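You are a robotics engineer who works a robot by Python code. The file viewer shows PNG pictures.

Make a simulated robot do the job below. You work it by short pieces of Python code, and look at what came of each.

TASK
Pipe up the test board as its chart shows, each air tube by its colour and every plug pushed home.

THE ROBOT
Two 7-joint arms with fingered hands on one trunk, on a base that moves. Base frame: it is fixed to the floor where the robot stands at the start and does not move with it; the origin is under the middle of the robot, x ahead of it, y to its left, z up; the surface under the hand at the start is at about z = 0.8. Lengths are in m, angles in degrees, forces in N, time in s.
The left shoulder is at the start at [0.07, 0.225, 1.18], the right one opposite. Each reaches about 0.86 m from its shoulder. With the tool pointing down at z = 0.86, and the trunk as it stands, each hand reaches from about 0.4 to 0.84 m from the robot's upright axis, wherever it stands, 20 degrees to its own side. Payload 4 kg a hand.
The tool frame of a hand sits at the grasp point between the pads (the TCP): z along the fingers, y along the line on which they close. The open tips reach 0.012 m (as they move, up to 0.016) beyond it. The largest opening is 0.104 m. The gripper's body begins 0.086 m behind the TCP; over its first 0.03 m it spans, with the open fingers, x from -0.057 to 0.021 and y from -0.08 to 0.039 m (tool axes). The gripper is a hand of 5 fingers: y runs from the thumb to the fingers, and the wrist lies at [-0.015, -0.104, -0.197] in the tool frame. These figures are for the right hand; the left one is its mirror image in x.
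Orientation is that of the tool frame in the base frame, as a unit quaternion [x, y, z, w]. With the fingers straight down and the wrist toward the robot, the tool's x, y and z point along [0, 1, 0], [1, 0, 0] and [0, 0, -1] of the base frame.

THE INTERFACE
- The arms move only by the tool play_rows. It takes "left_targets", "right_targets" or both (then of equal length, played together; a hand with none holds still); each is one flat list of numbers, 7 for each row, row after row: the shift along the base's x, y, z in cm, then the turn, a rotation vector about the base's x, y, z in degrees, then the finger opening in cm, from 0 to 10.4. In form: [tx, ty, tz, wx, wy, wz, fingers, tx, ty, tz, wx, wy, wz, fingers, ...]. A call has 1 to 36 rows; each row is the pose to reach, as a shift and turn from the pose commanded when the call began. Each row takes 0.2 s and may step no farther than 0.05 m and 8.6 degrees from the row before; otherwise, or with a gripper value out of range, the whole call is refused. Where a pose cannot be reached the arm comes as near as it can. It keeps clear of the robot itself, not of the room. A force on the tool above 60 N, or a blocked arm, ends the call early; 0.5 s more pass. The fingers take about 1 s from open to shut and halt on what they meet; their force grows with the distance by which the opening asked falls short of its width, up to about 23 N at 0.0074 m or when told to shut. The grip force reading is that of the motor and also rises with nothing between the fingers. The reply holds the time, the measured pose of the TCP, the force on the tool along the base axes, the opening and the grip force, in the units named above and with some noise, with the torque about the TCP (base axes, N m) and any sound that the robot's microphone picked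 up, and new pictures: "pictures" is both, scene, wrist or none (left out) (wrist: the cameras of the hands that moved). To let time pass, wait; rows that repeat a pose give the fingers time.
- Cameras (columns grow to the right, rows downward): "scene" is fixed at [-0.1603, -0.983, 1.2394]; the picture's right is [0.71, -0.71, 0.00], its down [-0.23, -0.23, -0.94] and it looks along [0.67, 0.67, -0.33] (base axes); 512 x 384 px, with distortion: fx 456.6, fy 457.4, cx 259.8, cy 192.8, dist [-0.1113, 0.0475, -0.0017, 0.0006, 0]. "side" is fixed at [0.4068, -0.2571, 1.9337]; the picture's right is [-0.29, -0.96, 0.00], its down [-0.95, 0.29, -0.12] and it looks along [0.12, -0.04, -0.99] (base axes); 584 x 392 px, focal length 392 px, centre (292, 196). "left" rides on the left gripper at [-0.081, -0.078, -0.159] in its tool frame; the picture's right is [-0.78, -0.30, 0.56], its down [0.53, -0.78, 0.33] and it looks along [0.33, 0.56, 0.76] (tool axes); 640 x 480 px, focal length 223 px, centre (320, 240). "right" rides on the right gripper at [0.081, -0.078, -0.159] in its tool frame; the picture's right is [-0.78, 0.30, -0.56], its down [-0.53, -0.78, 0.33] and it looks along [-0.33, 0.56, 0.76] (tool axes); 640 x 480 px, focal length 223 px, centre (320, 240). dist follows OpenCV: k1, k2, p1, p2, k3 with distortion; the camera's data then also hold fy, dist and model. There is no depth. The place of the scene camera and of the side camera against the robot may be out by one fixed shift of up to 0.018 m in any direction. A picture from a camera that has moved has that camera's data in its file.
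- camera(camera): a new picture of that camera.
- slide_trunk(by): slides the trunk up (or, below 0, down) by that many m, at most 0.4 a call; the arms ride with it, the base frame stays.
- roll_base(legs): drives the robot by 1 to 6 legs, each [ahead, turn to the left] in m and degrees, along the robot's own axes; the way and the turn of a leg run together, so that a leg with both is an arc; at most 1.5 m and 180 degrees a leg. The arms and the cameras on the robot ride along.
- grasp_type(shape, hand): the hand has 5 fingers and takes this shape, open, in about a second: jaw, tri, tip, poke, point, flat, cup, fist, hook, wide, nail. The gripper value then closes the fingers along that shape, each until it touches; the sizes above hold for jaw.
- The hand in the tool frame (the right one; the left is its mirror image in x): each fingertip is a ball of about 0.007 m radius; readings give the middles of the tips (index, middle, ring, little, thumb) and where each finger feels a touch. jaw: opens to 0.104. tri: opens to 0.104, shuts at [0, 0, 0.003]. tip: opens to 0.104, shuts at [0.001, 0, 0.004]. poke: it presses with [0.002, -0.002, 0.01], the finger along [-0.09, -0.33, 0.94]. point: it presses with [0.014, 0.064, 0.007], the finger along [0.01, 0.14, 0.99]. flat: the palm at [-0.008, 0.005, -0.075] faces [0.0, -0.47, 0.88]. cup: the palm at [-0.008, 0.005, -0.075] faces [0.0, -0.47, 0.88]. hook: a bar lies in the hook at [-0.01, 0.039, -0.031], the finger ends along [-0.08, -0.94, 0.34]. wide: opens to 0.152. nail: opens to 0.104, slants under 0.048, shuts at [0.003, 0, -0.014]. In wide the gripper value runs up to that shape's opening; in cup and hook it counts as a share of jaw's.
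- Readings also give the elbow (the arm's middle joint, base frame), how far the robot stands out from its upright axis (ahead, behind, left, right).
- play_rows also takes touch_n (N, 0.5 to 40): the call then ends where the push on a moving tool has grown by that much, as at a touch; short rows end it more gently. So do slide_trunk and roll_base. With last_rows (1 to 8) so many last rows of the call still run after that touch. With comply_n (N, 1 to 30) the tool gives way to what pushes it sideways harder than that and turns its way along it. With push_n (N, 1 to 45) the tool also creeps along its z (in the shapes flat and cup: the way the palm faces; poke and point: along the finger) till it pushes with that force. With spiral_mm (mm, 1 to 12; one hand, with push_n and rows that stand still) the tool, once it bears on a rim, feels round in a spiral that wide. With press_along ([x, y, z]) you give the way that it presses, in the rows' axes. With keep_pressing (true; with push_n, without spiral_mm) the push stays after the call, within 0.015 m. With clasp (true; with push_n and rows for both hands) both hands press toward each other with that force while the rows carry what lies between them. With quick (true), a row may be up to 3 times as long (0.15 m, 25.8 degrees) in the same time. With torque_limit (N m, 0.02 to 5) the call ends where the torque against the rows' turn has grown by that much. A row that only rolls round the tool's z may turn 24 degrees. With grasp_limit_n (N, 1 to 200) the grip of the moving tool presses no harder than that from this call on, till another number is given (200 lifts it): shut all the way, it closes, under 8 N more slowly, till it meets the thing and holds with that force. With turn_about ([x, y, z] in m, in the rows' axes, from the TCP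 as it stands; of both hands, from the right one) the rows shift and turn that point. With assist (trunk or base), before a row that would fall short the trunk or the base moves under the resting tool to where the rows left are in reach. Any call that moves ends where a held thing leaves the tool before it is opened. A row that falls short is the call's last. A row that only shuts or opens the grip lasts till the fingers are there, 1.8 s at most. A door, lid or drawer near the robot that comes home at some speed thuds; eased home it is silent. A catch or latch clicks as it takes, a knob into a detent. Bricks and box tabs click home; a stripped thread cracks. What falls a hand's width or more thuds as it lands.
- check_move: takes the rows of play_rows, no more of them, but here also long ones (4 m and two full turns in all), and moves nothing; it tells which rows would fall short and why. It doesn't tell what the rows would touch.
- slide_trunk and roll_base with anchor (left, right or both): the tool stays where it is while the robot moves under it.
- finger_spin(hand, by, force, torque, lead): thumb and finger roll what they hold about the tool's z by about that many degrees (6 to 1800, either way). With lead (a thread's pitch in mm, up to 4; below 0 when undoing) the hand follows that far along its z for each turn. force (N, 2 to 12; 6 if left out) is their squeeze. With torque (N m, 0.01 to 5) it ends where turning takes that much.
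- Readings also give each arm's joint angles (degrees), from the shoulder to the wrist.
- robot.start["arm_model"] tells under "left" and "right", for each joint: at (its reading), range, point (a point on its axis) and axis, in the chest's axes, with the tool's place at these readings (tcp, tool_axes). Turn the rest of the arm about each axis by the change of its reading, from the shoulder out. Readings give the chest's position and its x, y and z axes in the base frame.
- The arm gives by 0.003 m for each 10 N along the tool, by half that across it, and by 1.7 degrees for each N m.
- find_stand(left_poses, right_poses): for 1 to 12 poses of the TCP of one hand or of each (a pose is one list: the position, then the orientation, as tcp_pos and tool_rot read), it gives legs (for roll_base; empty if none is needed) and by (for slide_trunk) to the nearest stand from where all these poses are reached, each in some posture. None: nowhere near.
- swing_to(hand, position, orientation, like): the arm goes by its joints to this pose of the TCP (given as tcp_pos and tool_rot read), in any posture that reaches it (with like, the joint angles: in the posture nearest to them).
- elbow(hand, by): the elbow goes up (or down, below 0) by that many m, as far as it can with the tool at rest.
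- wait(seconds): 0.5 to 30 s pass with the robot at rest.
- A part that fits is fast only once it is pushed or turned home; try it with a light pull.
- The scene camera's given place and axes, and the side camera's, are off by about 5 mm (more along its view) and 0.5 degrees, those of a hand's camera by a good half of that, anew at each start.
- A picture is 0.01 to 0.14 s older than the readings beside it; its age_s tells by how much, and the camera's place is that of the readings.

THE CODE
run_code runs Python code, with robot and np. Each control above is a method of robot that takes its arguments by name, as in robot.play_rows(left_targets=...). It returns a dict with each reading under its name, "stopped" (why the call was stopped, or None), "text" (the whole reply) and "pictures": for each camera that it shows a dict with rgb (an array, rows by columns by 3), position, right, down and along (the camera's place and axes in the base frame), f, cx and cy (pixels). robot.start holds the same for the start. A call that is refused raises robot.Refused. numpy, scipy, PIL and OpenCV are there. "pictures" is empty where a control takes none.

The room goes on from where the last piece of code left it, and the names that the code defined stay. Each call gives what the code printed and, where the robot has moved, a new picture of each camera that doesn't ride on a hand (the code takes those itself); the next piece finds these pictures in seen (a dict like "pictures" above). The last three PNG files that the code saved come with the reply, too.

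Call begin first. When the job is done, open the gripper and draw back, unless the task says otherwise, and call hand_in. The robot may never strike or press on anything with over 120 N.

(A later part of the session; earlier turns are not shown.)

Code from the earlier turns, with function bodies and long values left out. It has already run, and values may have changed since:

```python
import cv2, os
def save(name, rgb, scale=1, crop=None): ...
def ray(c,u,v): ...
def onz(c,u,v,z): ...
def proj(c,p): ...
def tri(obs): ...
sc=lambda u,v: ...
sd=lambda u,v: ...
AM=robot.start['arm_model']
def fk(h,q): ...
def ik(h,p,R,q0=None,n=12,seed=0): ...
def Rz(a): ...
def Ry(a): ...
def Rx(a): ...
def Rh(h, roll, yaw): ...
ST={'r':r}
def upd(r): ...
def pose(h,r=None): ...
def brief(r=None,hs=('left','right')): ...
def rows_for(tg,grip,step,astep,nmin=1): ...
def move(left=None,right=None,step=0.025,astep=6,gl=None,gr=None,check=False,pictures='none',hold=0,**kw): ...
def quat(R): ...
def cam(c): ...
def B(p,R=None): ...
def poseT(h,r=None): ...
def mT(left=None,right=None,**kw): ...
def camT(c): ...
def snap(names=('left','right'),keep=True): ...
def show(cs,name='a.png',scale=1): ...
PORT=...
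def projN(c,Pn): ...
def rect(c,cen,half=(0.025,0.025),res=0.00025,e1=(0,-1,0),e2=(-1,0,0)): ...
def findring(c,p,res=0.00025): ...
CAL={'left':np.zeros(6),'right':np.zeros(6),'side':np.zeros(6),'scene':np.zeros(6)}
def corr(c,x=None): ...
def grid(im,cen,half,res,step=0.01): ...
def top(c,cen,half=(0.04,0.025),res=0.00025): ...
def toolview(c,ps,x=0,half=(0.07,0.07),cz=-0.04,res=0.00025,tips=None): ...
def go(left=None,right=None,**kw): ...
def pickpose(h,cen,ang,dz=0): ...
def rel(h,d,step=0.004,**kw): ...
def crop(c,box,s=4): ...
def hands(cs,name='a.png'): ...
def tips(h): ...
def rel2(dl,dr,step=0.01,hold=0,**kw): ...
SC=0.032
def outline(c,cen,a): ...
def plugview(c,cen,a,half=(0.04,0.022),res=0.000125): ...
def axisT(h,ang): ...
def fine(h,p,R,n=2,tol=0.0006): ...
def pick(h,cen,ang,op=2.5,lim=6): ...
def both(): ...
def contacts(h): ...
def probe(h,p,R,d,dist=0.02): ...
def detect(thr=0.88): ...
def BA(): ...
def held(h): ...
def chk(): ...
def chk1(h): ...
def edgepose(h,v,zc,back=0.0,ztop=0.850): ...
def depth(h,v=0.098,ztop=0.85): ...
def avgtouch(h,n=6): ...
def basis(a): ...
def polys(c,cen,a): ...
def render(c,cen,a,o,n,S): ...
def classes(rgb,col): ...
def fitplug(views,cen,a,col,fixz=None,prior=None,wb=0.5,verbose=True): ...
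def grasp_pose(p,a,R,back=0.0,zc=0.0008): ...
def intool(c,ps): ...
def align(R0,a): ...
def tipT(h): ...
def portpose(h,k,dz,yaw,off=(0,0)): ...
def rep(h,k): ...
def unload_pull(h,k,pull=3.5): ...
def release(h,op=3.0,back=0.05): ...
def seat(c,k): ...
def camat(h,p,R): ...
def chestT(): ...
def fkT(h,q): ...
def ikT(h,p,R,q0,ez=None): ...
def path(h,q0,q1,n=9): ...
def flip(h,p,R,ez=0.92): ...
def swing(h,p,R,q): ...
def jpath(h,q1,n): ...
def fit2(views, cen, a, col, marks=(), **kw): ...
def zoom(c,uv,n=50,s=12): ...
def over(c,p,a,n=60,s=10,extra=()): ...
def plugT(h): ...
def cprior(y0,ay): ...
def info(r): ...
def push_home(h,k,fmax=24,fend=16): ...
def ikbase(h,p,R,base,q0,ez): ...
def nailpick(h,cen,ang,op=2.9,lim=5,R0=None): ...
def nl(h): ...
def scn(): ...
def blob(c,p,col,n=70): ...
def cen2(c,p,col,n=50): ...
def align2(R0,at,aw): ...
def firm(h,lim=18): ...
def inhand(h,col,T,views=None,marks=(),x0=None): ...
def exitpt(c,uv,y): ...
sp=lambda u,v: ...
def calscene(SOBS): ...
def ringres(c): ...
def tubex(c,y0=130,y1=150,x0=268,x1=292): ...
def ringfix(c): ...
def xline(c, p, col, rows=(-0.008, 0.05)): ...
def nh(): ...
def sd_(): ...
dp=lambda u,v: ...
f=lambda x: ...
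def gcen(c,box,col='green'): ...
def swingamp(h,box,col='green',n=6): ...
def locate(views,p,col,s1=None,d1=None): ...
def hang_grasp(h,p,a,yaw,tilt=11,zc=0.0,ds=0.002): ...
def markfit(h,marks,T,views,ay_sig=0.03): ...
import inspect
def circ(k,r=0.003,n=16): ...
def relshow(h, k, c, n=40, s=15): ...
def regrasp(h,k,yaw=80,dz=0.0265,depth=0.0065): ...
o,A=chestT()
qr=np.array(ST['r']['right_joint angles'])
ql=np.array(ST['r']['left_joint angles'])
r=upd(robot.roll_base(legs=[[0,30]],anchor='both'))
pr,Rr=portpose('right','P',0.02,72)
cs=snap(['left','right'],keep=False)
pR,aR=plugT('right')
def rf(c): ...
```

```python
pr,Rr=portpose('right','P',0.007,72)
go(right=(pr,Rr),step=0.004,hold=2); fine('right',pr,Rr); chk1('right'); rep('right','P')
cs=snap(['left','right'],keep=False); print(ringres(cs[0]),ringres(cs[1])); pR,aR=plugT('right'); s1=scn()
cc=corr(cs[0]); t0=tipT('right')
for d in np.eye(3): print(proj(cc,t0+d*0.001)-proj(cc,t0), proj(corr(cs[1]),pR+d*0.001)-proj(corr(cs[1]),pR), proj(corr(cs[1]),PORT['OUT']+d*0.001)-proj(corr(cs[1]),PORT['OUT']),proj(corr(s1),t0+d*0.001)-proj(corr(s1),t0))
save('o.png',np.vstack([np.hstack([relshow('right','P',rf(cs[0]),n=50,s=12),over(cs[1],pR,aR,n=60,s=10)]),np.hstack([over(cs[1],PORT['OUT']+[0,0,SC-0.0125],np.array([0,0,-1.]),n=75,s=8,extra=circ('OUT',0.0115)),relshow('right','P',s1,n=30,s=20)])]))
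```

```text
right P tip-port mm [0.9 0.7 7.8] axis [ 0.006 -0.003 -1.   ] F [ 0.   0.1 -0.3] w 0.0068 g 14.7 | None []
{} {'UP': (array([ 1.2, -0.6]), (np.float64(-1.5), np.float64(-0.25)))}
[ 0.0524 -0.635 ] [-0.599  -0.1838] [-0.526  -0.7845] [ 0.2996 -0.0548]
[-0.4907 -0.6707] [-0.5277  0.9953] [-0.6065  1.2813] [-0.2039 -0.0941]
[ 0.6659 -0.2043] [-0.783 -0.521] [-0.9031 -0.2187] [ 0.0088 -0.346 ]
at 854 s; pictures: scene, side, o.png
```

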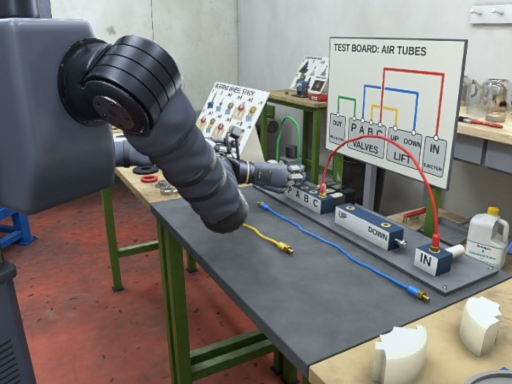

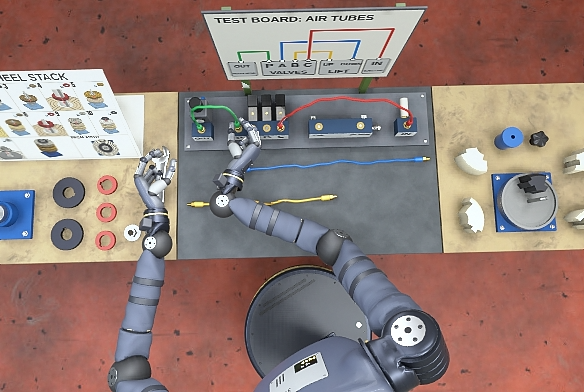

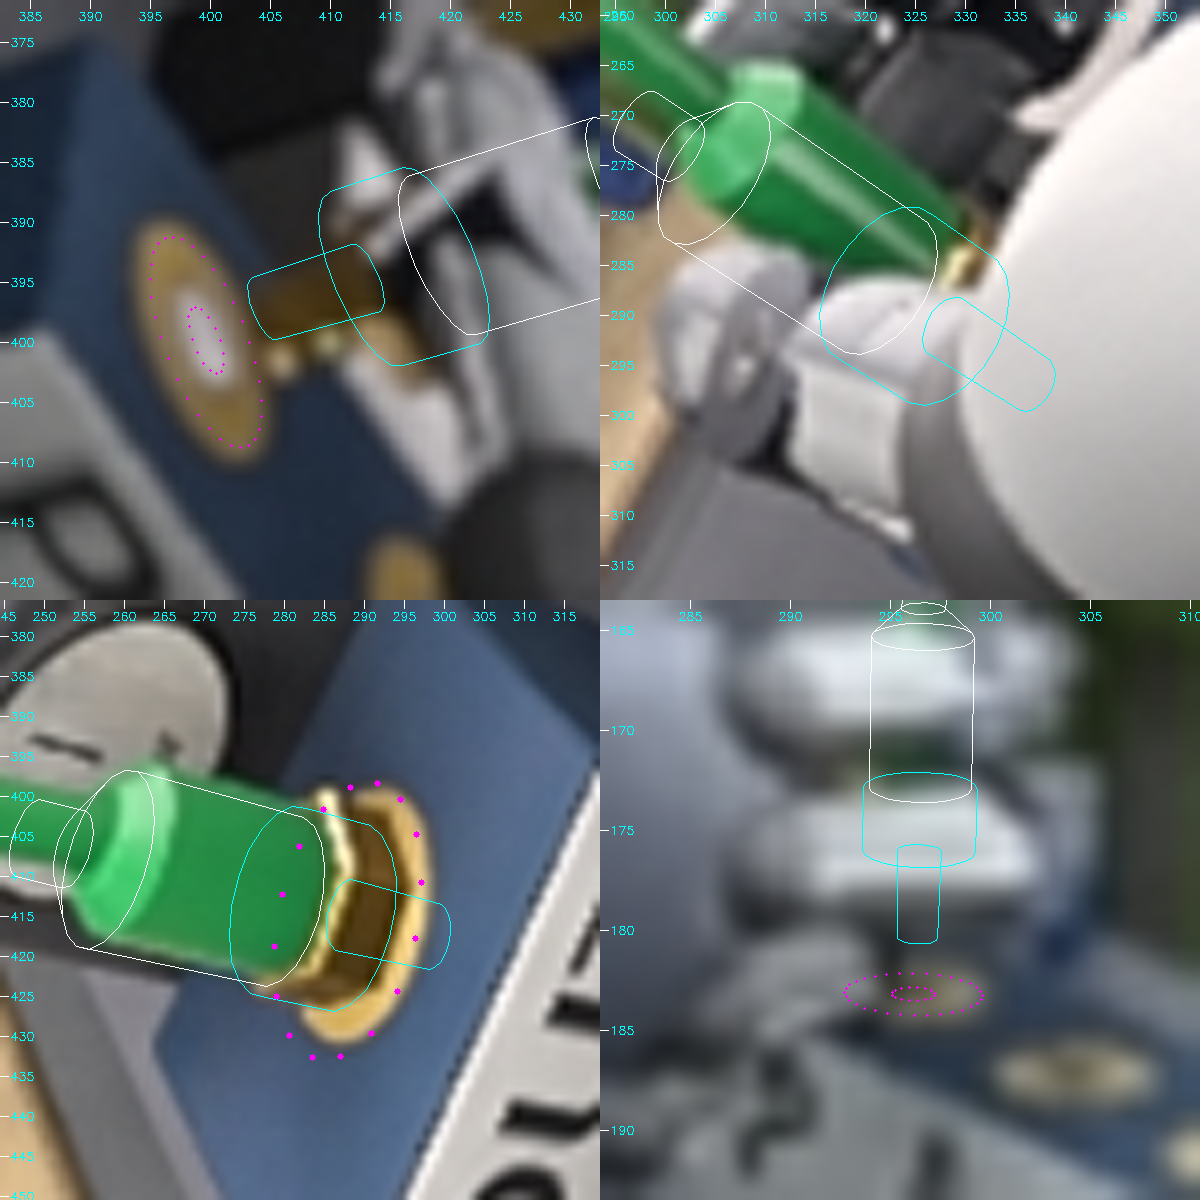

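```python
r=rel('right',[0,0.0018,-0.003],step=0.002,hold=2); rep('right','P')
c1=snap(['left'],keep=False)[0]; im1=relshow('right','P',rf(c1),n=40,s=15)
r=rel('right',[0,0,-0.011],step=0.0012,touch_n=2.5); rep('right','P'); tips('right')
r=rel('right',[0,0,0],hold=6,push_n=3,press_along=[0,0,-1]); rep('right','P'); tips('right')
c2=snap(['left'],keep=False)[0]
save('o.png',np.hstack([im1,relshow('right','P',rf(c2),n=40,s=15)]))
```

```text
right P tip-port mm [-0.2  3.3  5.9] axis [ 0.005 -0.001 -1.   ] F [-0.2 -0.  -0.4] w 0.0069 g 14.8 | None []
right P tip-port mm [-1.2  1.6 -1.6] axis [ 0.005 -0.001 -1.   ] F [0.5 1.1 0.8] w 0.0067 g 15.4 | stopped in row 9 (right hand): the force on the tool changed by as much as was asked; the commanded pose now lies on the row's line, as far along as the tool got []
   right tips [[0.0084, 0.0087, 0.0039], [-0.008, 0.0095, 0.0042], [0.0015, -0.0151, 0.0032]] touch [[0.009, 0.0044, 0.0033], [-0.0095, 0.0061, 0.0035], None, None, [0.0, -0.01, 0.002]]
right P tip-port mm [-1.   1.6 -1.7] axis [ 0.005 -0.001 -1.   ] F [ 0.5 -0.5  2.2] w 0.0068 g 15.2 | None []
   right tips [[0.0087, 0.0104, 0.0037], [-0.0091, 0.0101, 0.0051], [0.0009, -0.0144, 0.0022]] touch [[0.009, 0.0052, 0.0028], [-0.0085, 0.0056, 0.0027], None, None, [-0.0009, -0.0097, 0.0008]]
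at 859 s; pictures: scene, side, o.png
```

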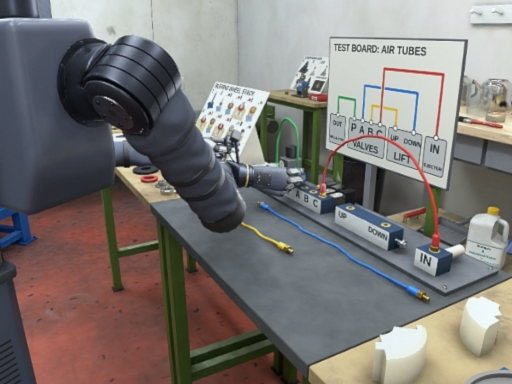

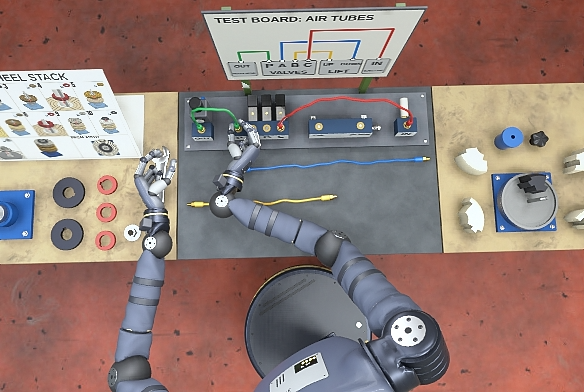

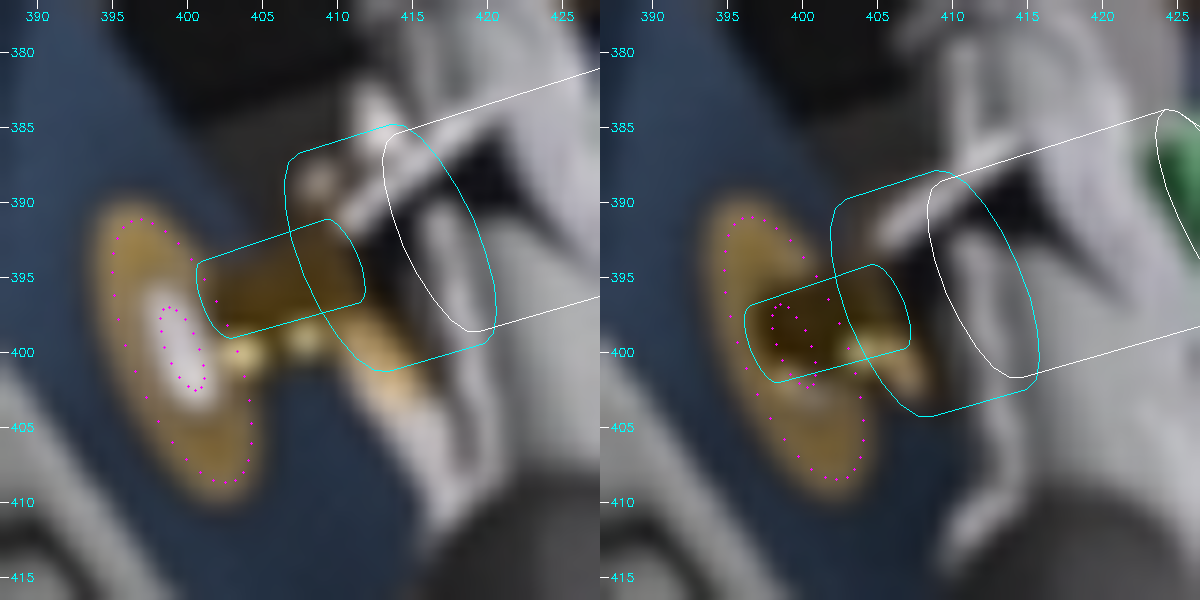

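```python
r=rel('right',[0,-0.0008,0],hold=3,push_n=4,press_along=[0,0,-1]); rep('right','P')
r=rel('right',[0,0,0],hold=3,push_n=9,spiral_mm=2.5,press_along=[0,0,-1]); rep('right','P'); print([l for l in r['text'].split('\n') if 'since' in l]); tips('right')
cs=snap(['left','right'],keep=False); pR,aR=plugT('right')
save('o.png',np.hstack([relshow('right','P',rf(cs[0]),n=40,s=15),over(cs[1],pR,aR,n=60,s=10)]))
```

```text
right P tip-port mm [-0.9  1.2 -1.9] axis [ 0.005 -0.001 -1.   ] F [ 1.  -0.7  3.4] w 0.0068 g 15.3 | None []
right P tip-port mm [ 0.5  1.8 -2.7] axis [ 0.003 -0.002 -1.   ] F [ 0.8 -0.7  3.6] w 0.0 g 0.0 | stopped in row 4 (right hand): the held thing left the tool; the commanded pose is now the measured one []
['the right tool went since the first touch: [0.0007, 0.0003, -0.0005]']
   right tips [[0.0097, 0.0033, 0.0052], [-0.0088, 0.0031, 0.0043], [-0.0007, -0.0073, 0.0029]] touch [None, None, [-0.0243, -0.0013, -0.032], None, None]
at 862 s; pictures: scene, side, o.png
```

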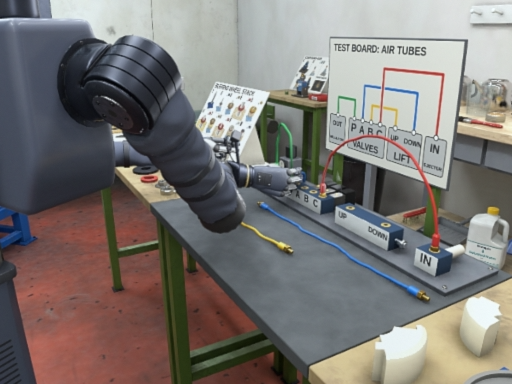

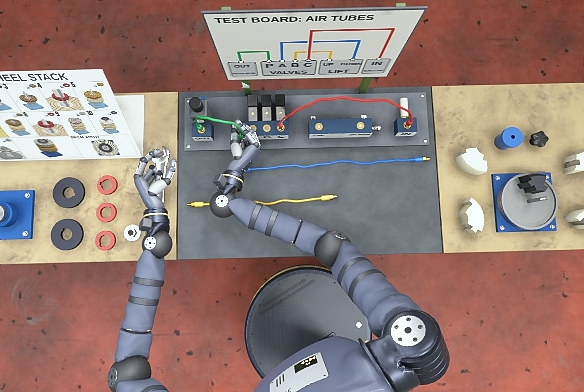

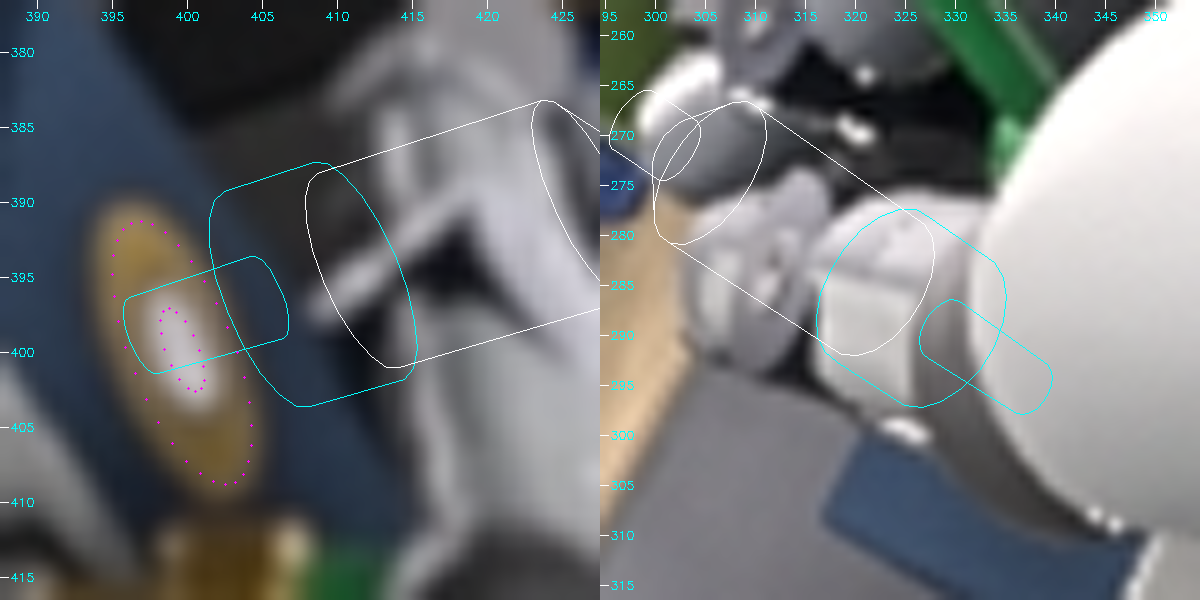

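```python
r=upd(robot.wait(seconds=1)); both()
cs=snap(['left','right'],keep=False); s1=scn(); d1=sd_(); show(cs,'h.png')
save('o.png',np.vstack([np.hstack([zoom(cs[0],(410,410),120,5)[0],zoom(cs[1],(320,290),120,5)[0]]),np.hstack([zoom(s1,(285,170),100,6)[0],zoom(d1,(235,135),75,8)[0]])]))
```

```text
t 864.6 stopped None
  left pT [0.6793 0.1843 0.9224] F [-0.07, 0.45, 0.08] w 0.0292 g 0.1 q [ 43.  26. -59.  79. 150.  18. -15.] elb [0.15 0.25 0.96]
  right pT [ 0.7764 -0.001   0.8815] F [-0.3, -0.04, -0.3] w 0.0 g 14.9 q [ 38.   0. -45.  61. 124.  86.  -4.] elb [ 0.43 -0.24  0.92]
   left tips [[-0.0077, 0.022, 0.0029], [0.0093, 0.0223, 0.0035], [0.0001, -0.0237, 0.0031]] touch None
   right tips [[0.0089, -0.0001, 0.003], [-0.0065, 0.0002, 0.0034], [0.0011, -0.0058, 0.003]] touch None
at 865 s; pictures: scene, side, h.png, o.png
```

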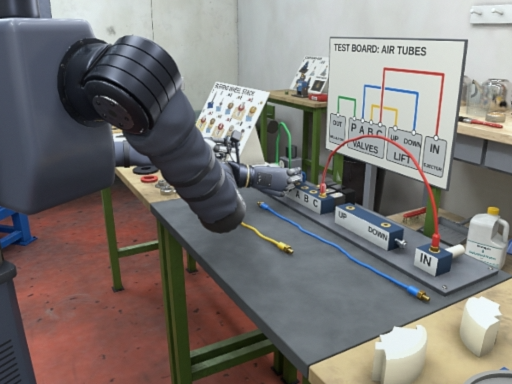

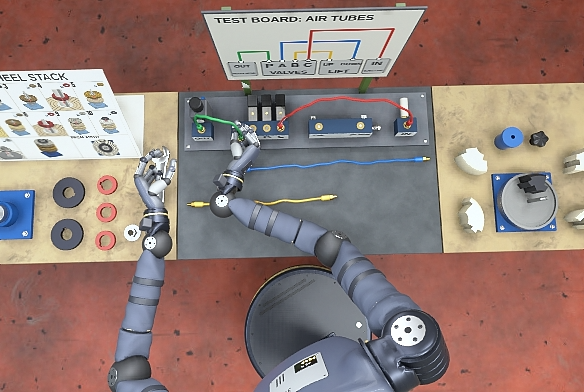

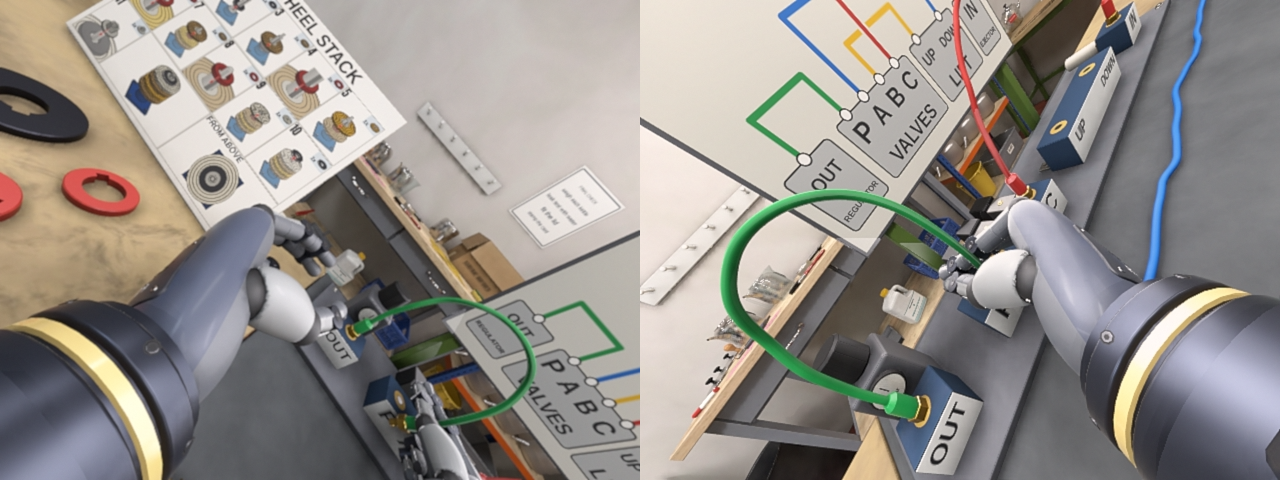

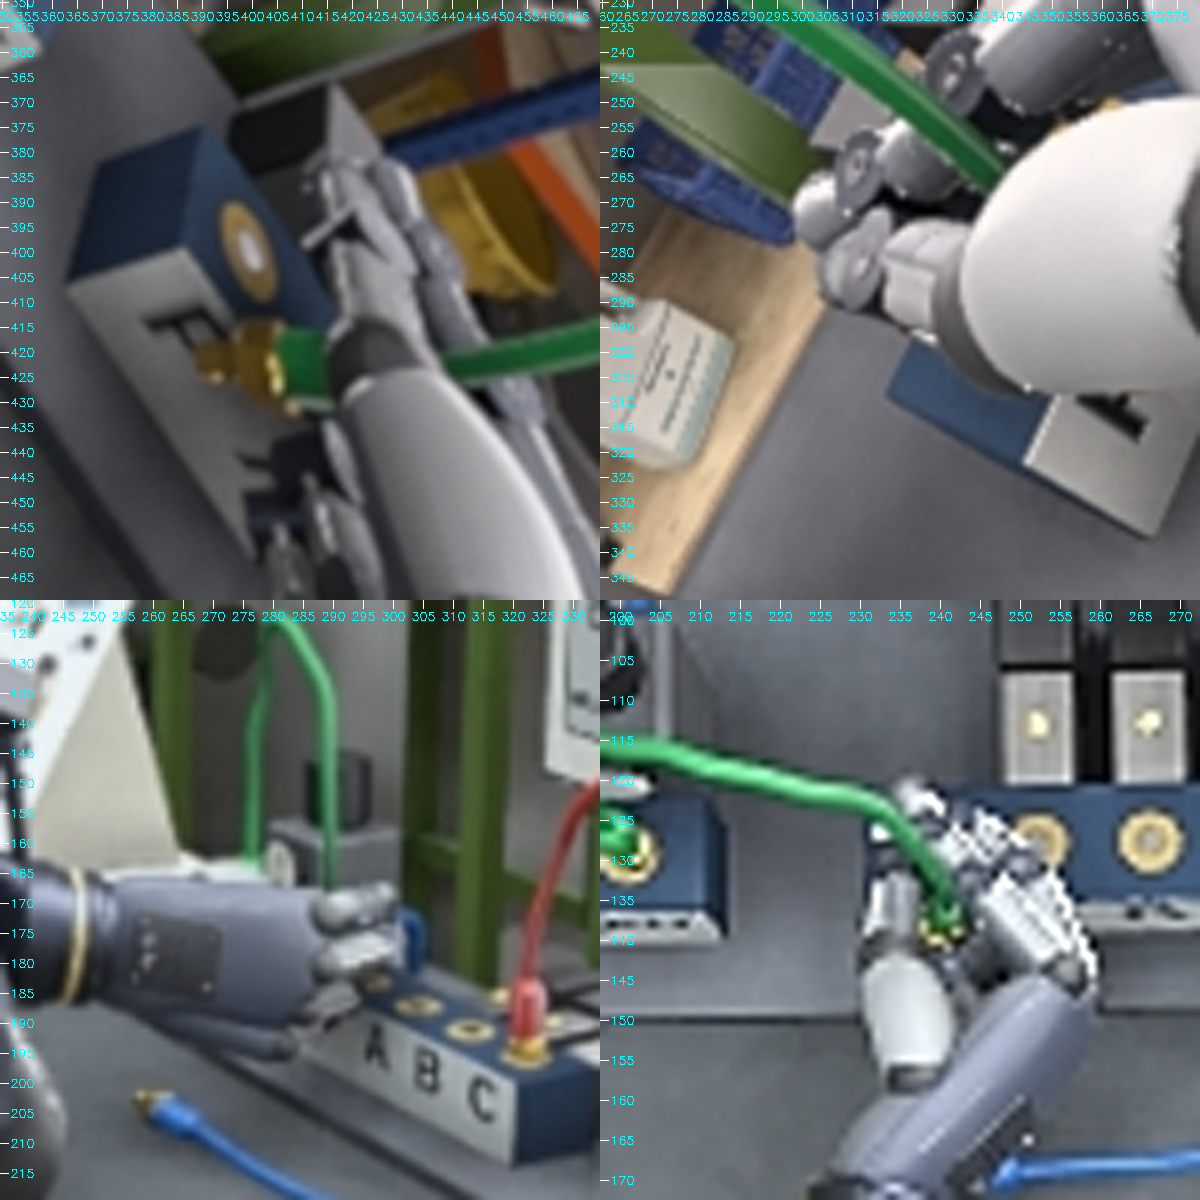

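```python
r=rel('right',[0,0,0],g=3.6,hold=2); tips('right')
p0,R0=poseT('right')
r=rel('right',-R0[:,2]*np.array([1,1,0])*0.05,step=0.005,hold=2); brief(hs=['right']); tips('right')
cs=snap(['left','right'],keep=False); s1=scn(); d1=sd_(); show(cs,'h.png')
V=[rf(c) for c in cs]
p,a,im=fitplug(V,[0.748,-0.004,0.868],[0,0,-1],'green',wb=0.8); print(p,a,p+a*SC)
save('o.png',np.vstack([np.hstack([over(V[0],p,a,n=75,s=8),over(V[1],p,a,n=75,s=8)]),np.hstack([over(s1,p,a,n=40,s=15),over(d1,p,a,n=40,s=15)])]))
```

```text
right tips [[0.009, 0.0254, 0.0037], [-0.0097, 0.0251, 0.004], [0.0001, -0.0258, 0.0032]] touch None
t 871.0 stopped None
  right pT [ 0.7297 -0.0159  0.8811] F [-0.38, 0.32, 0.07] w 0.035 g 0.1 q [ 31.   2. -46.  73. 122.  92.  -8.] elb [ 0.41 -0.27  0.9 ]
   right tips [[0.009, 0.0254, 0.0037], [-0.0097, 0.0251, 0.004], [0.0001, -0.0258, 0.0032]] touch None
[0.8658 0.0089 0.8808] [ 0.9446 -0.2815 -0.1689] [ 0.896  -0.0001  0.8754]
at 871 s; pictures: scene, side, h.png, o.png
```

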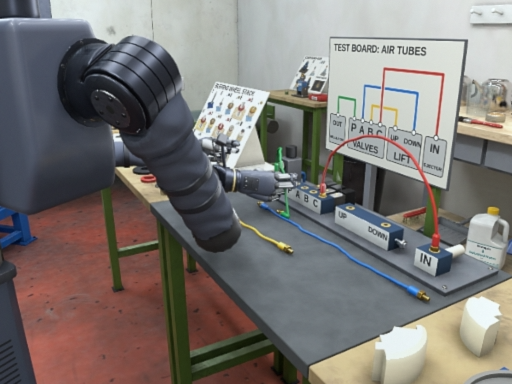

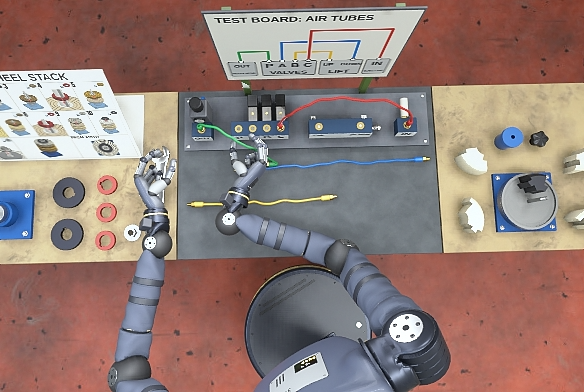

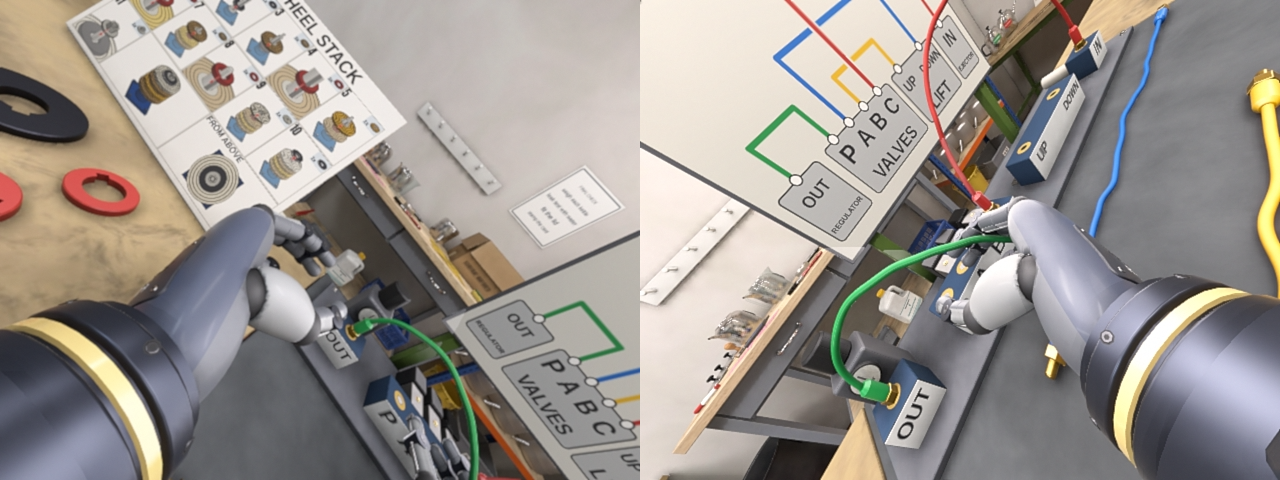

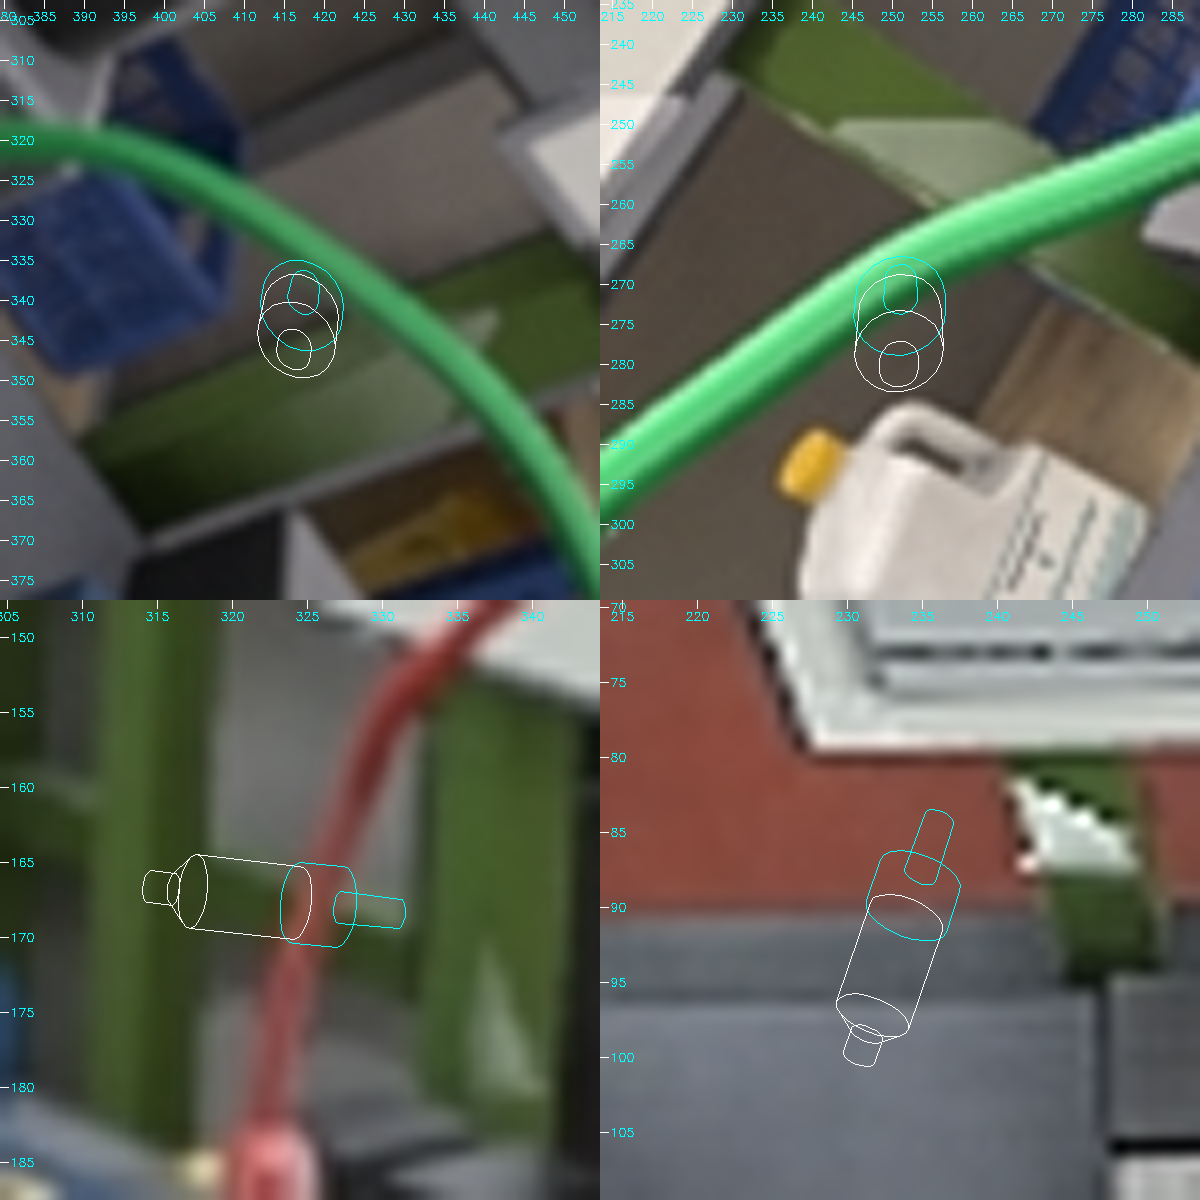

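```python
r=upd(robot.wait(seconds=1)); tips('right'); s1=scn(); d1=sd_()
save('o.png',np.hstack([zoom(s1,(280,190),100,7)[0],zoom(d1,(245,150),100,7)[0]]))
```

```text
right tips [[0.009, 0.0254, 0.0037], [-0.0097, 0.0251, 0.004], [0.0001, -0.0258, 0.0032]] touch None
at 872 s; pictures: scene, side, o.png
```

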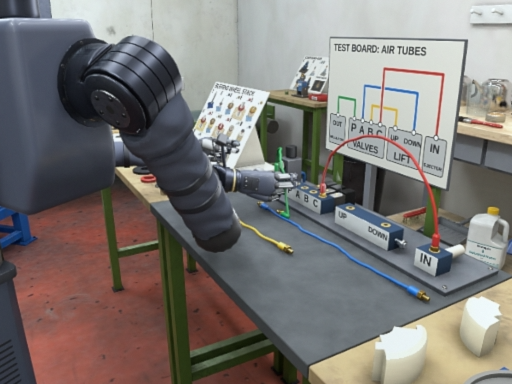

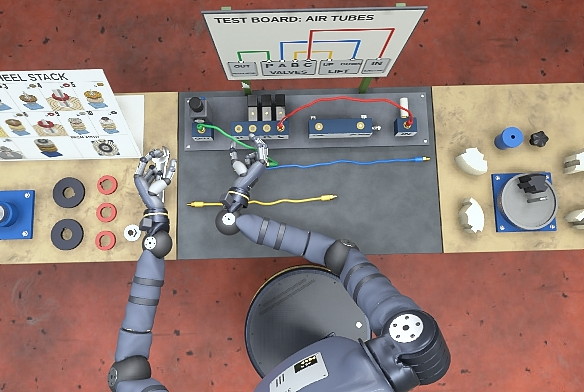

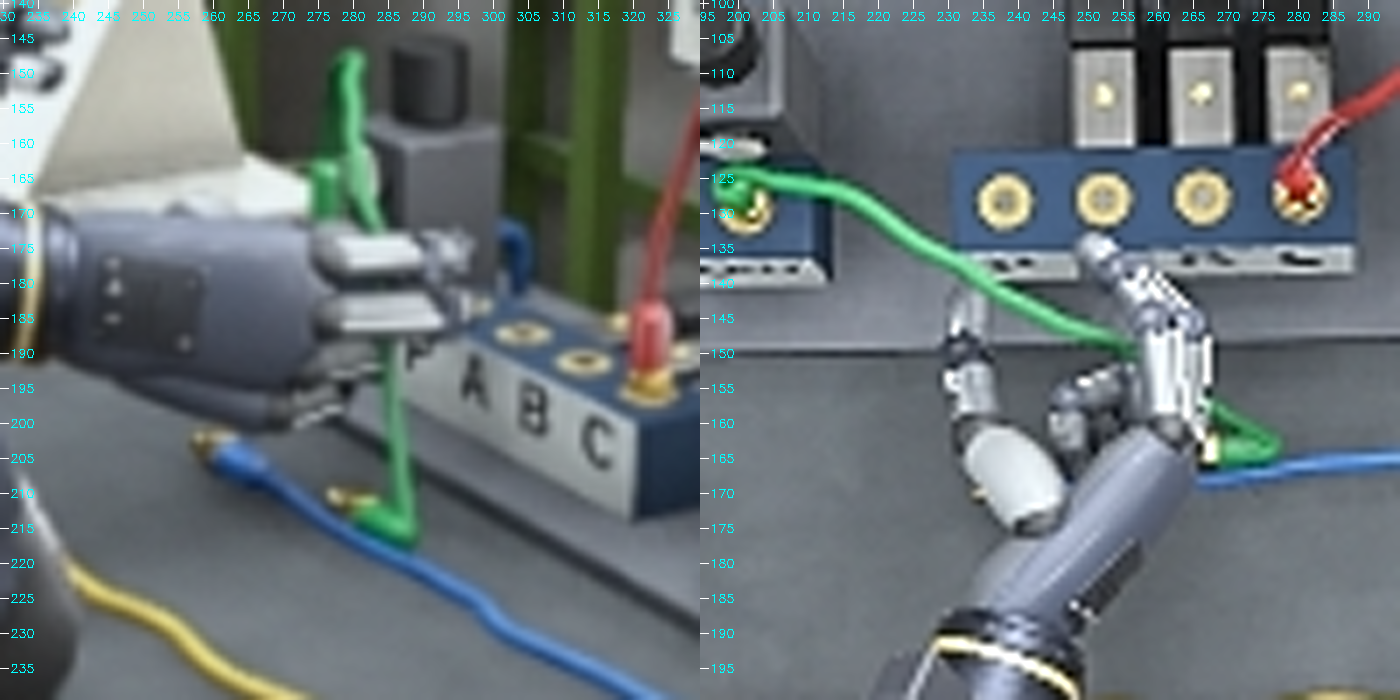

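```python
r=rel('right',[-0.035,-0.008,0.012],step=0.006); tips('right')
r=rel('right',[-0.03,-0.01,0.06],step=0.01); tips('right')
go(right=(np.array([0.63,-0.17,1.0]),Rh('right',82,45)),step=0.02,astep=4)
r=upd(robot.roll_base(legs=[[0,-30]],anchor='both')); both(); print([l for l in r['text'].split('\n') if 'heading' in l or 'chest' in l])
cs=snap(['left','right'],keep=False); show(cs,'h.png'); print(ringres(cs[0]),ringres(cs[1])); s1=scn(); d1=sd_()
save('o.png',np.hstack([zoom(s1,(280,190),100,7)[0],zoom(d1,(245,150),100,7)[0]]))
```

```text
right tips [[0.009, 0.0254, 0.0037], [-0.0097, 0.0251, 0.004], [0.0001, -0.0258, 0.0032]] touch None
   right tips [[0.009, 0.0254, 0.0037], [-0.0097, 0.0251, 0.004], [0.0001, -0.0258, 0.0032]] touch None
t 882.9 stopped None
  left pT [0.681  0.1848 0.9224] F [0.4, -0.9, -0.3] w 0.0292 g 0.0 q [  3.  63. -27. 104. 137.  31.  11.] elb [0.18 0.31 1.02]
  right pT [ 0.6293 -0.1704  1.0008] F [1.2, 0.6, 0.0] w 0.0348 g 0.1 q [ 26.  15. -57. 117. 143.  66. -37.] elb [ 0.3  -0.5   0.89]
   left tips [[-0.0077, 0.022, 0.0029], [0.0093, 0.0223, 0.0035], [0.0001, -0.0237, 0.0031]] touch None
   right tips [[0.009, 0.0254, 0.0037], [-0.0097, 0.0251, 0.004], [0.0001, -0.0258, 0.0032]] touch None
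['robot x, y, heading: [0.025, -0.2103, -15.7]', 'chest position: [0.0256, -0.2125, 1.1778]', 'chest axes: [[0.9624, -0.2717, -0.0001], [0.2717, 0.9624, -0.0002], [0.0002, 0.0002, 1.0]]']
{'P': (array([-1.1,  0.1]), (np.float64(-2.25), np.float64(2.0))), 'A': (array([-1.3, -0. ]), (np.float64(-2.25), np.float64(2.5))), 'B': (array([-1.3, -0. ]), (np.float64(-2.25), np.float64(2.75)))} {'A': (array([0.6, 1.4]), (np.float64(-4.0), np.float64(-0.5))), 'DOWN': (array([1.3, 1.3]), (np.float64(-4.75), np.float64(1.5)))}
at 883 s; pictures: scene, side, h.png, o.png
```

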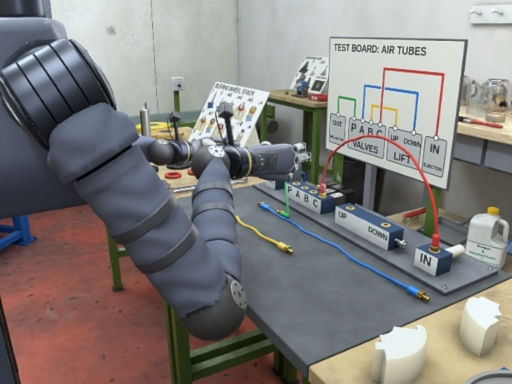

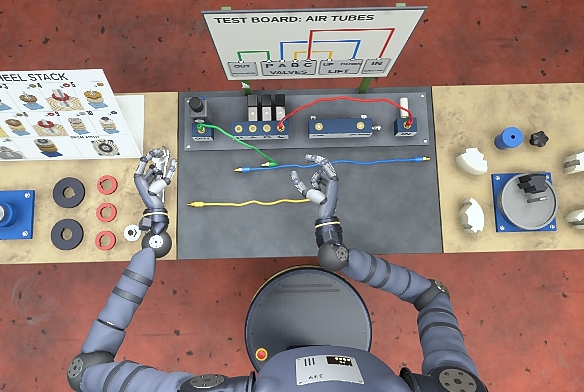

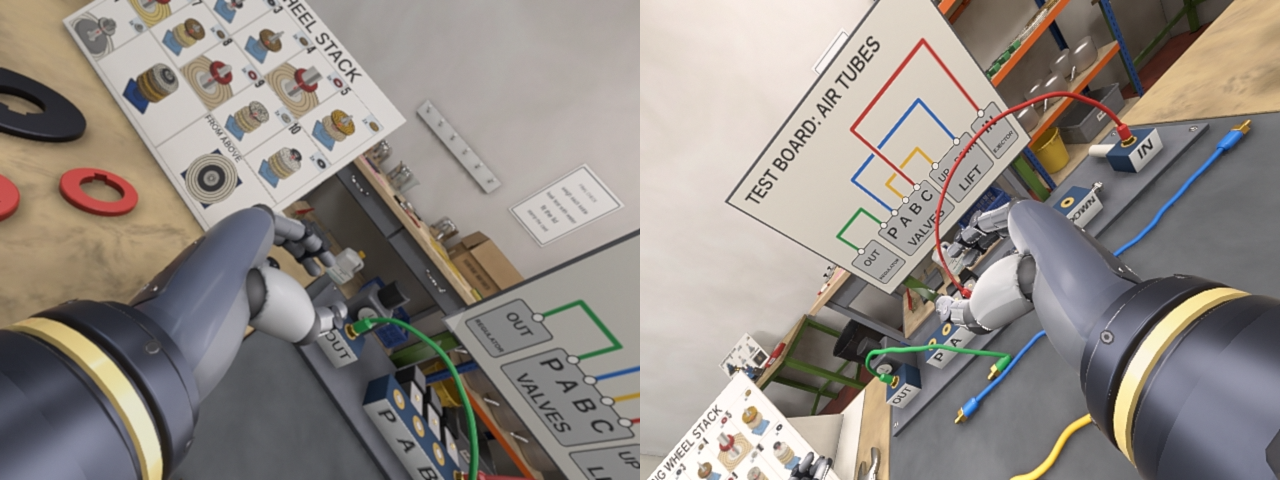

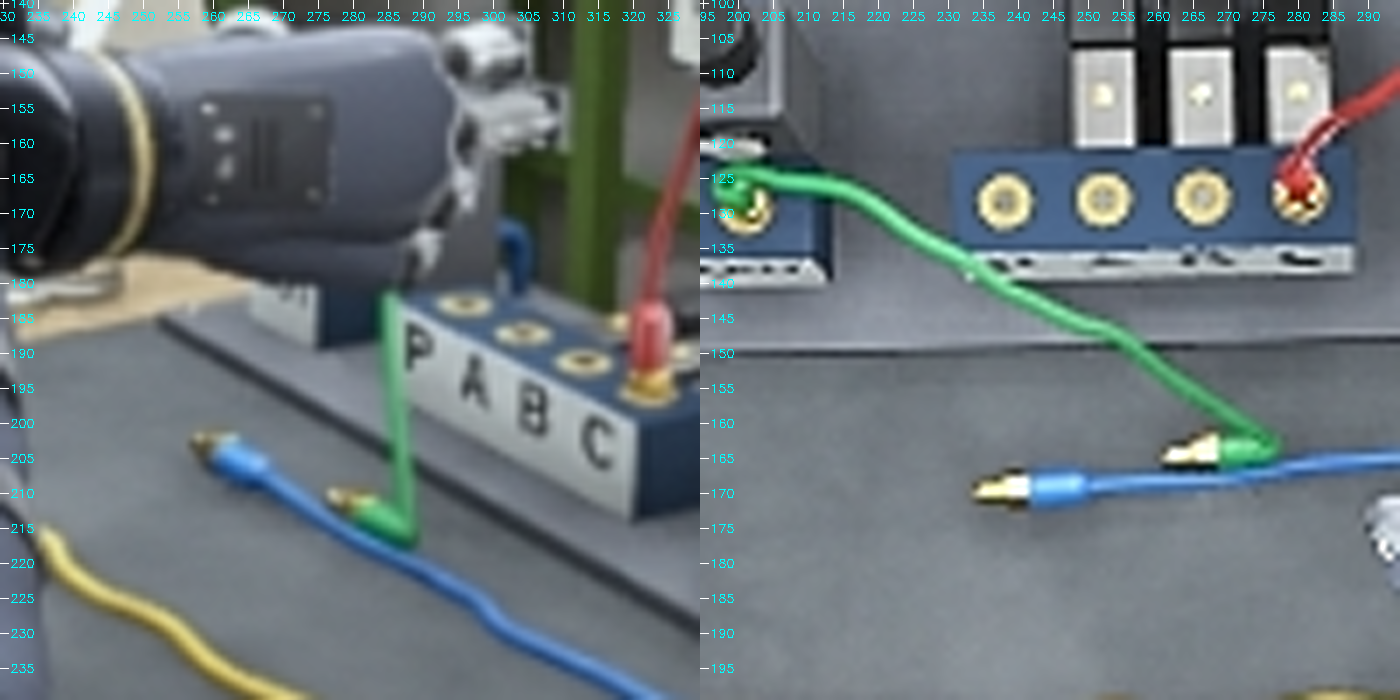

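```python
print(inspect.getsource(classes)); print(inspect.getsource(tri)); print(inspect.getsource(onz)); print(CAL)
V=[rf(c) for c in cs]
def gmask(c):
    im=np.array(c['rgb']).astype(float); return np.clip((im[...,1]-np.maximum(im[...,0],im[...,2]))/(im[...,1]+10),0,1)
M=cv2.GaussianBlur(gmask(V[1]),(0,0),0.8); M0=cv2.GaussianBlur(gmask(V[0]),(0,0),0.8)
from scipy.ndimage import map_coordinates
pts=[]
for uv in [(274,161),(269,157.6),(262,153),(255,148.3),(245,144),(235,138),(225,132.8),(215,127)]:
    best=None
    for z in np.arange(0.805,0.96,0.001):
        P_=onz(corr(d1),uv,z); q=proj(V[1],P_); s=map_coordinates(M,[[q[1]],[q[0]]],order=1)[0]
        if best is None or s>best[0]: best=(s,P_)
    q=proj(V[0],best[1]); print(uv,np.round(best[0],2),best[1],np.round(q)); pts.append(best[1])
im0=np.array(V[0]['rgb']).copy(); im1=np.array(V[1]['rgb']).copy()
Z=[]
for c,cen in ((V[0],(430,400)),(V[1],(300,370))):
    im,o,s=zoom(c,cen,175,4)
    for P_ in pts: cv2.circle(im,tuple(((proj(c,P_)-o+0.5)*s).astype(int)),3,(255,0,255),-1)
    Z.append(im)
save('o.png',np.hstack(Z))
```

```text
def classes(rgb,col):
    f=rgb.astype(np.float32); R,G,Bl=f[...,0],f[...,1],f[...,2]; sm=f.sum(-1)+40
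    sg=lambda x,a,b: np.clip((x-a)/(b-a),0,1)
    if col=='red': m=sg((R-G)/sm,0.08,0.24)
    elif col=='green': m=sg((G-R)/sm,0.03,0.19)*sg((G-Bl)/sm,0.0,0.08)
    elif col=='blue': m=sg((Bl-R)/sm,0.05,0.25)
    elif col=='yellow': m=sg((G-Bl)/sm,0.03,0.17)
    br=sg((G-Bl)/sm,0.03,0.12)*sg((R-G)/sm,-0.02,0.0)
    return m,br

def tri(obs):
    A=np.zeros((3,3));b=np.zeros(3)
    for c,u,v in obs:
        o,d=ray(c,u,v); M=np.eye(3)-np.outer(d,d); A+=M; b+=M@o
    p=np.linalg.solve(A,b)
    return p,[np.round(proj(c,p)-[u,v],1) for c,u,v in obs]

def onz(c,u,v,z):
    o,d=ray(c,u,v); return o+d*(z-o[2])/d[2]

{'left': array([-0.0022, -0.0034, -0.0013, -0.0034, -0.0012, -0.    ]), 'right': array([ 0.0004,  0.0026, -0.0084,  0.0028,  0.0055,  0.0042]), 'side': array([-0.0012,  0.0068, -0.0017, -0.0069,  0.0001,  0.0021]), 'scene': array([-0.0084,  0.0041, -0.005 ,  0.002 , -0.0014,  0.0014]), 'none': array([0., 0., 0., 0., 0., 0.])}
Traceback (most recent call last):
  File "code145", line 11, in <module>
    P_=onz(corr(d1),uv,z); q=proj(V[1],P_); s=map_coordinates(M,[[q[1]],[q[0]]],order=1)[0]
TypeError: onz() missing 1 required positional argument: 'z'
at 883 s; pictures: none, as the robot has not moved
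```

```python
pts=[]
for uv in [(274,161),(269,157.6),(262,153),(255,148.3),(245,144),(235,138),(225,132.8),(215,127)]:
    best=None
    for z in np.arange(0.805,0.96,0.001):
        P_=onz(corr(d1),*uv,z); q=proj(V[1],P_); s=map_coordinates(M,[[q[1]],[q[0]]],order=1)[0]
        if best is None or s>best[0]: best=(s,P_)
    q=proj(V[0],best[1]); print(uv,np.round(best[0],2),best[1],np.round(q)); pts.append(best[1])
Z=[]
for c,cen in ((V[0],(430,400)),(V[1],(300,370))):
    im,o,s=zoom(c,cen,175,4)
    for P_ in pts: cv2.circle(im,tuple(((proj(c,P_)-o+0.5)*s).astype(int)),3,(255,0,255),-1)
    Z.append(im)
save('o.png',np.hstack(Z))
```

```text
(274, 161) 0.43 [ 0.6862 -0.0971  0.809 ] [417. 568.]
(269, 157.6) 0.39 [ 0.6925 -0.0839  0.829 ] [426. 548.]
(262, 153) 0.37 [ 0.7016 -0.0657  0.851 ] [435. 518.]
(255, 148.3) 0.35 [ 0.7076 -0.0493  0.885 ] [456. 493.]
(245, 144) 0.37 [ 0.7149 -0.0247  0.907 ] [460. 459.]
(235, 138) 0.36 [0.7296 0.0003 0.917 ] [451. 419.]
(225, 132.8) 0.36 [0.7393 0.0235 0.936 ] [453. 386.]
(215, 127) 0.42 [0.7558 0.0494 0.936 ] [436. 354.]
at 883 s; pictures: o.png
```

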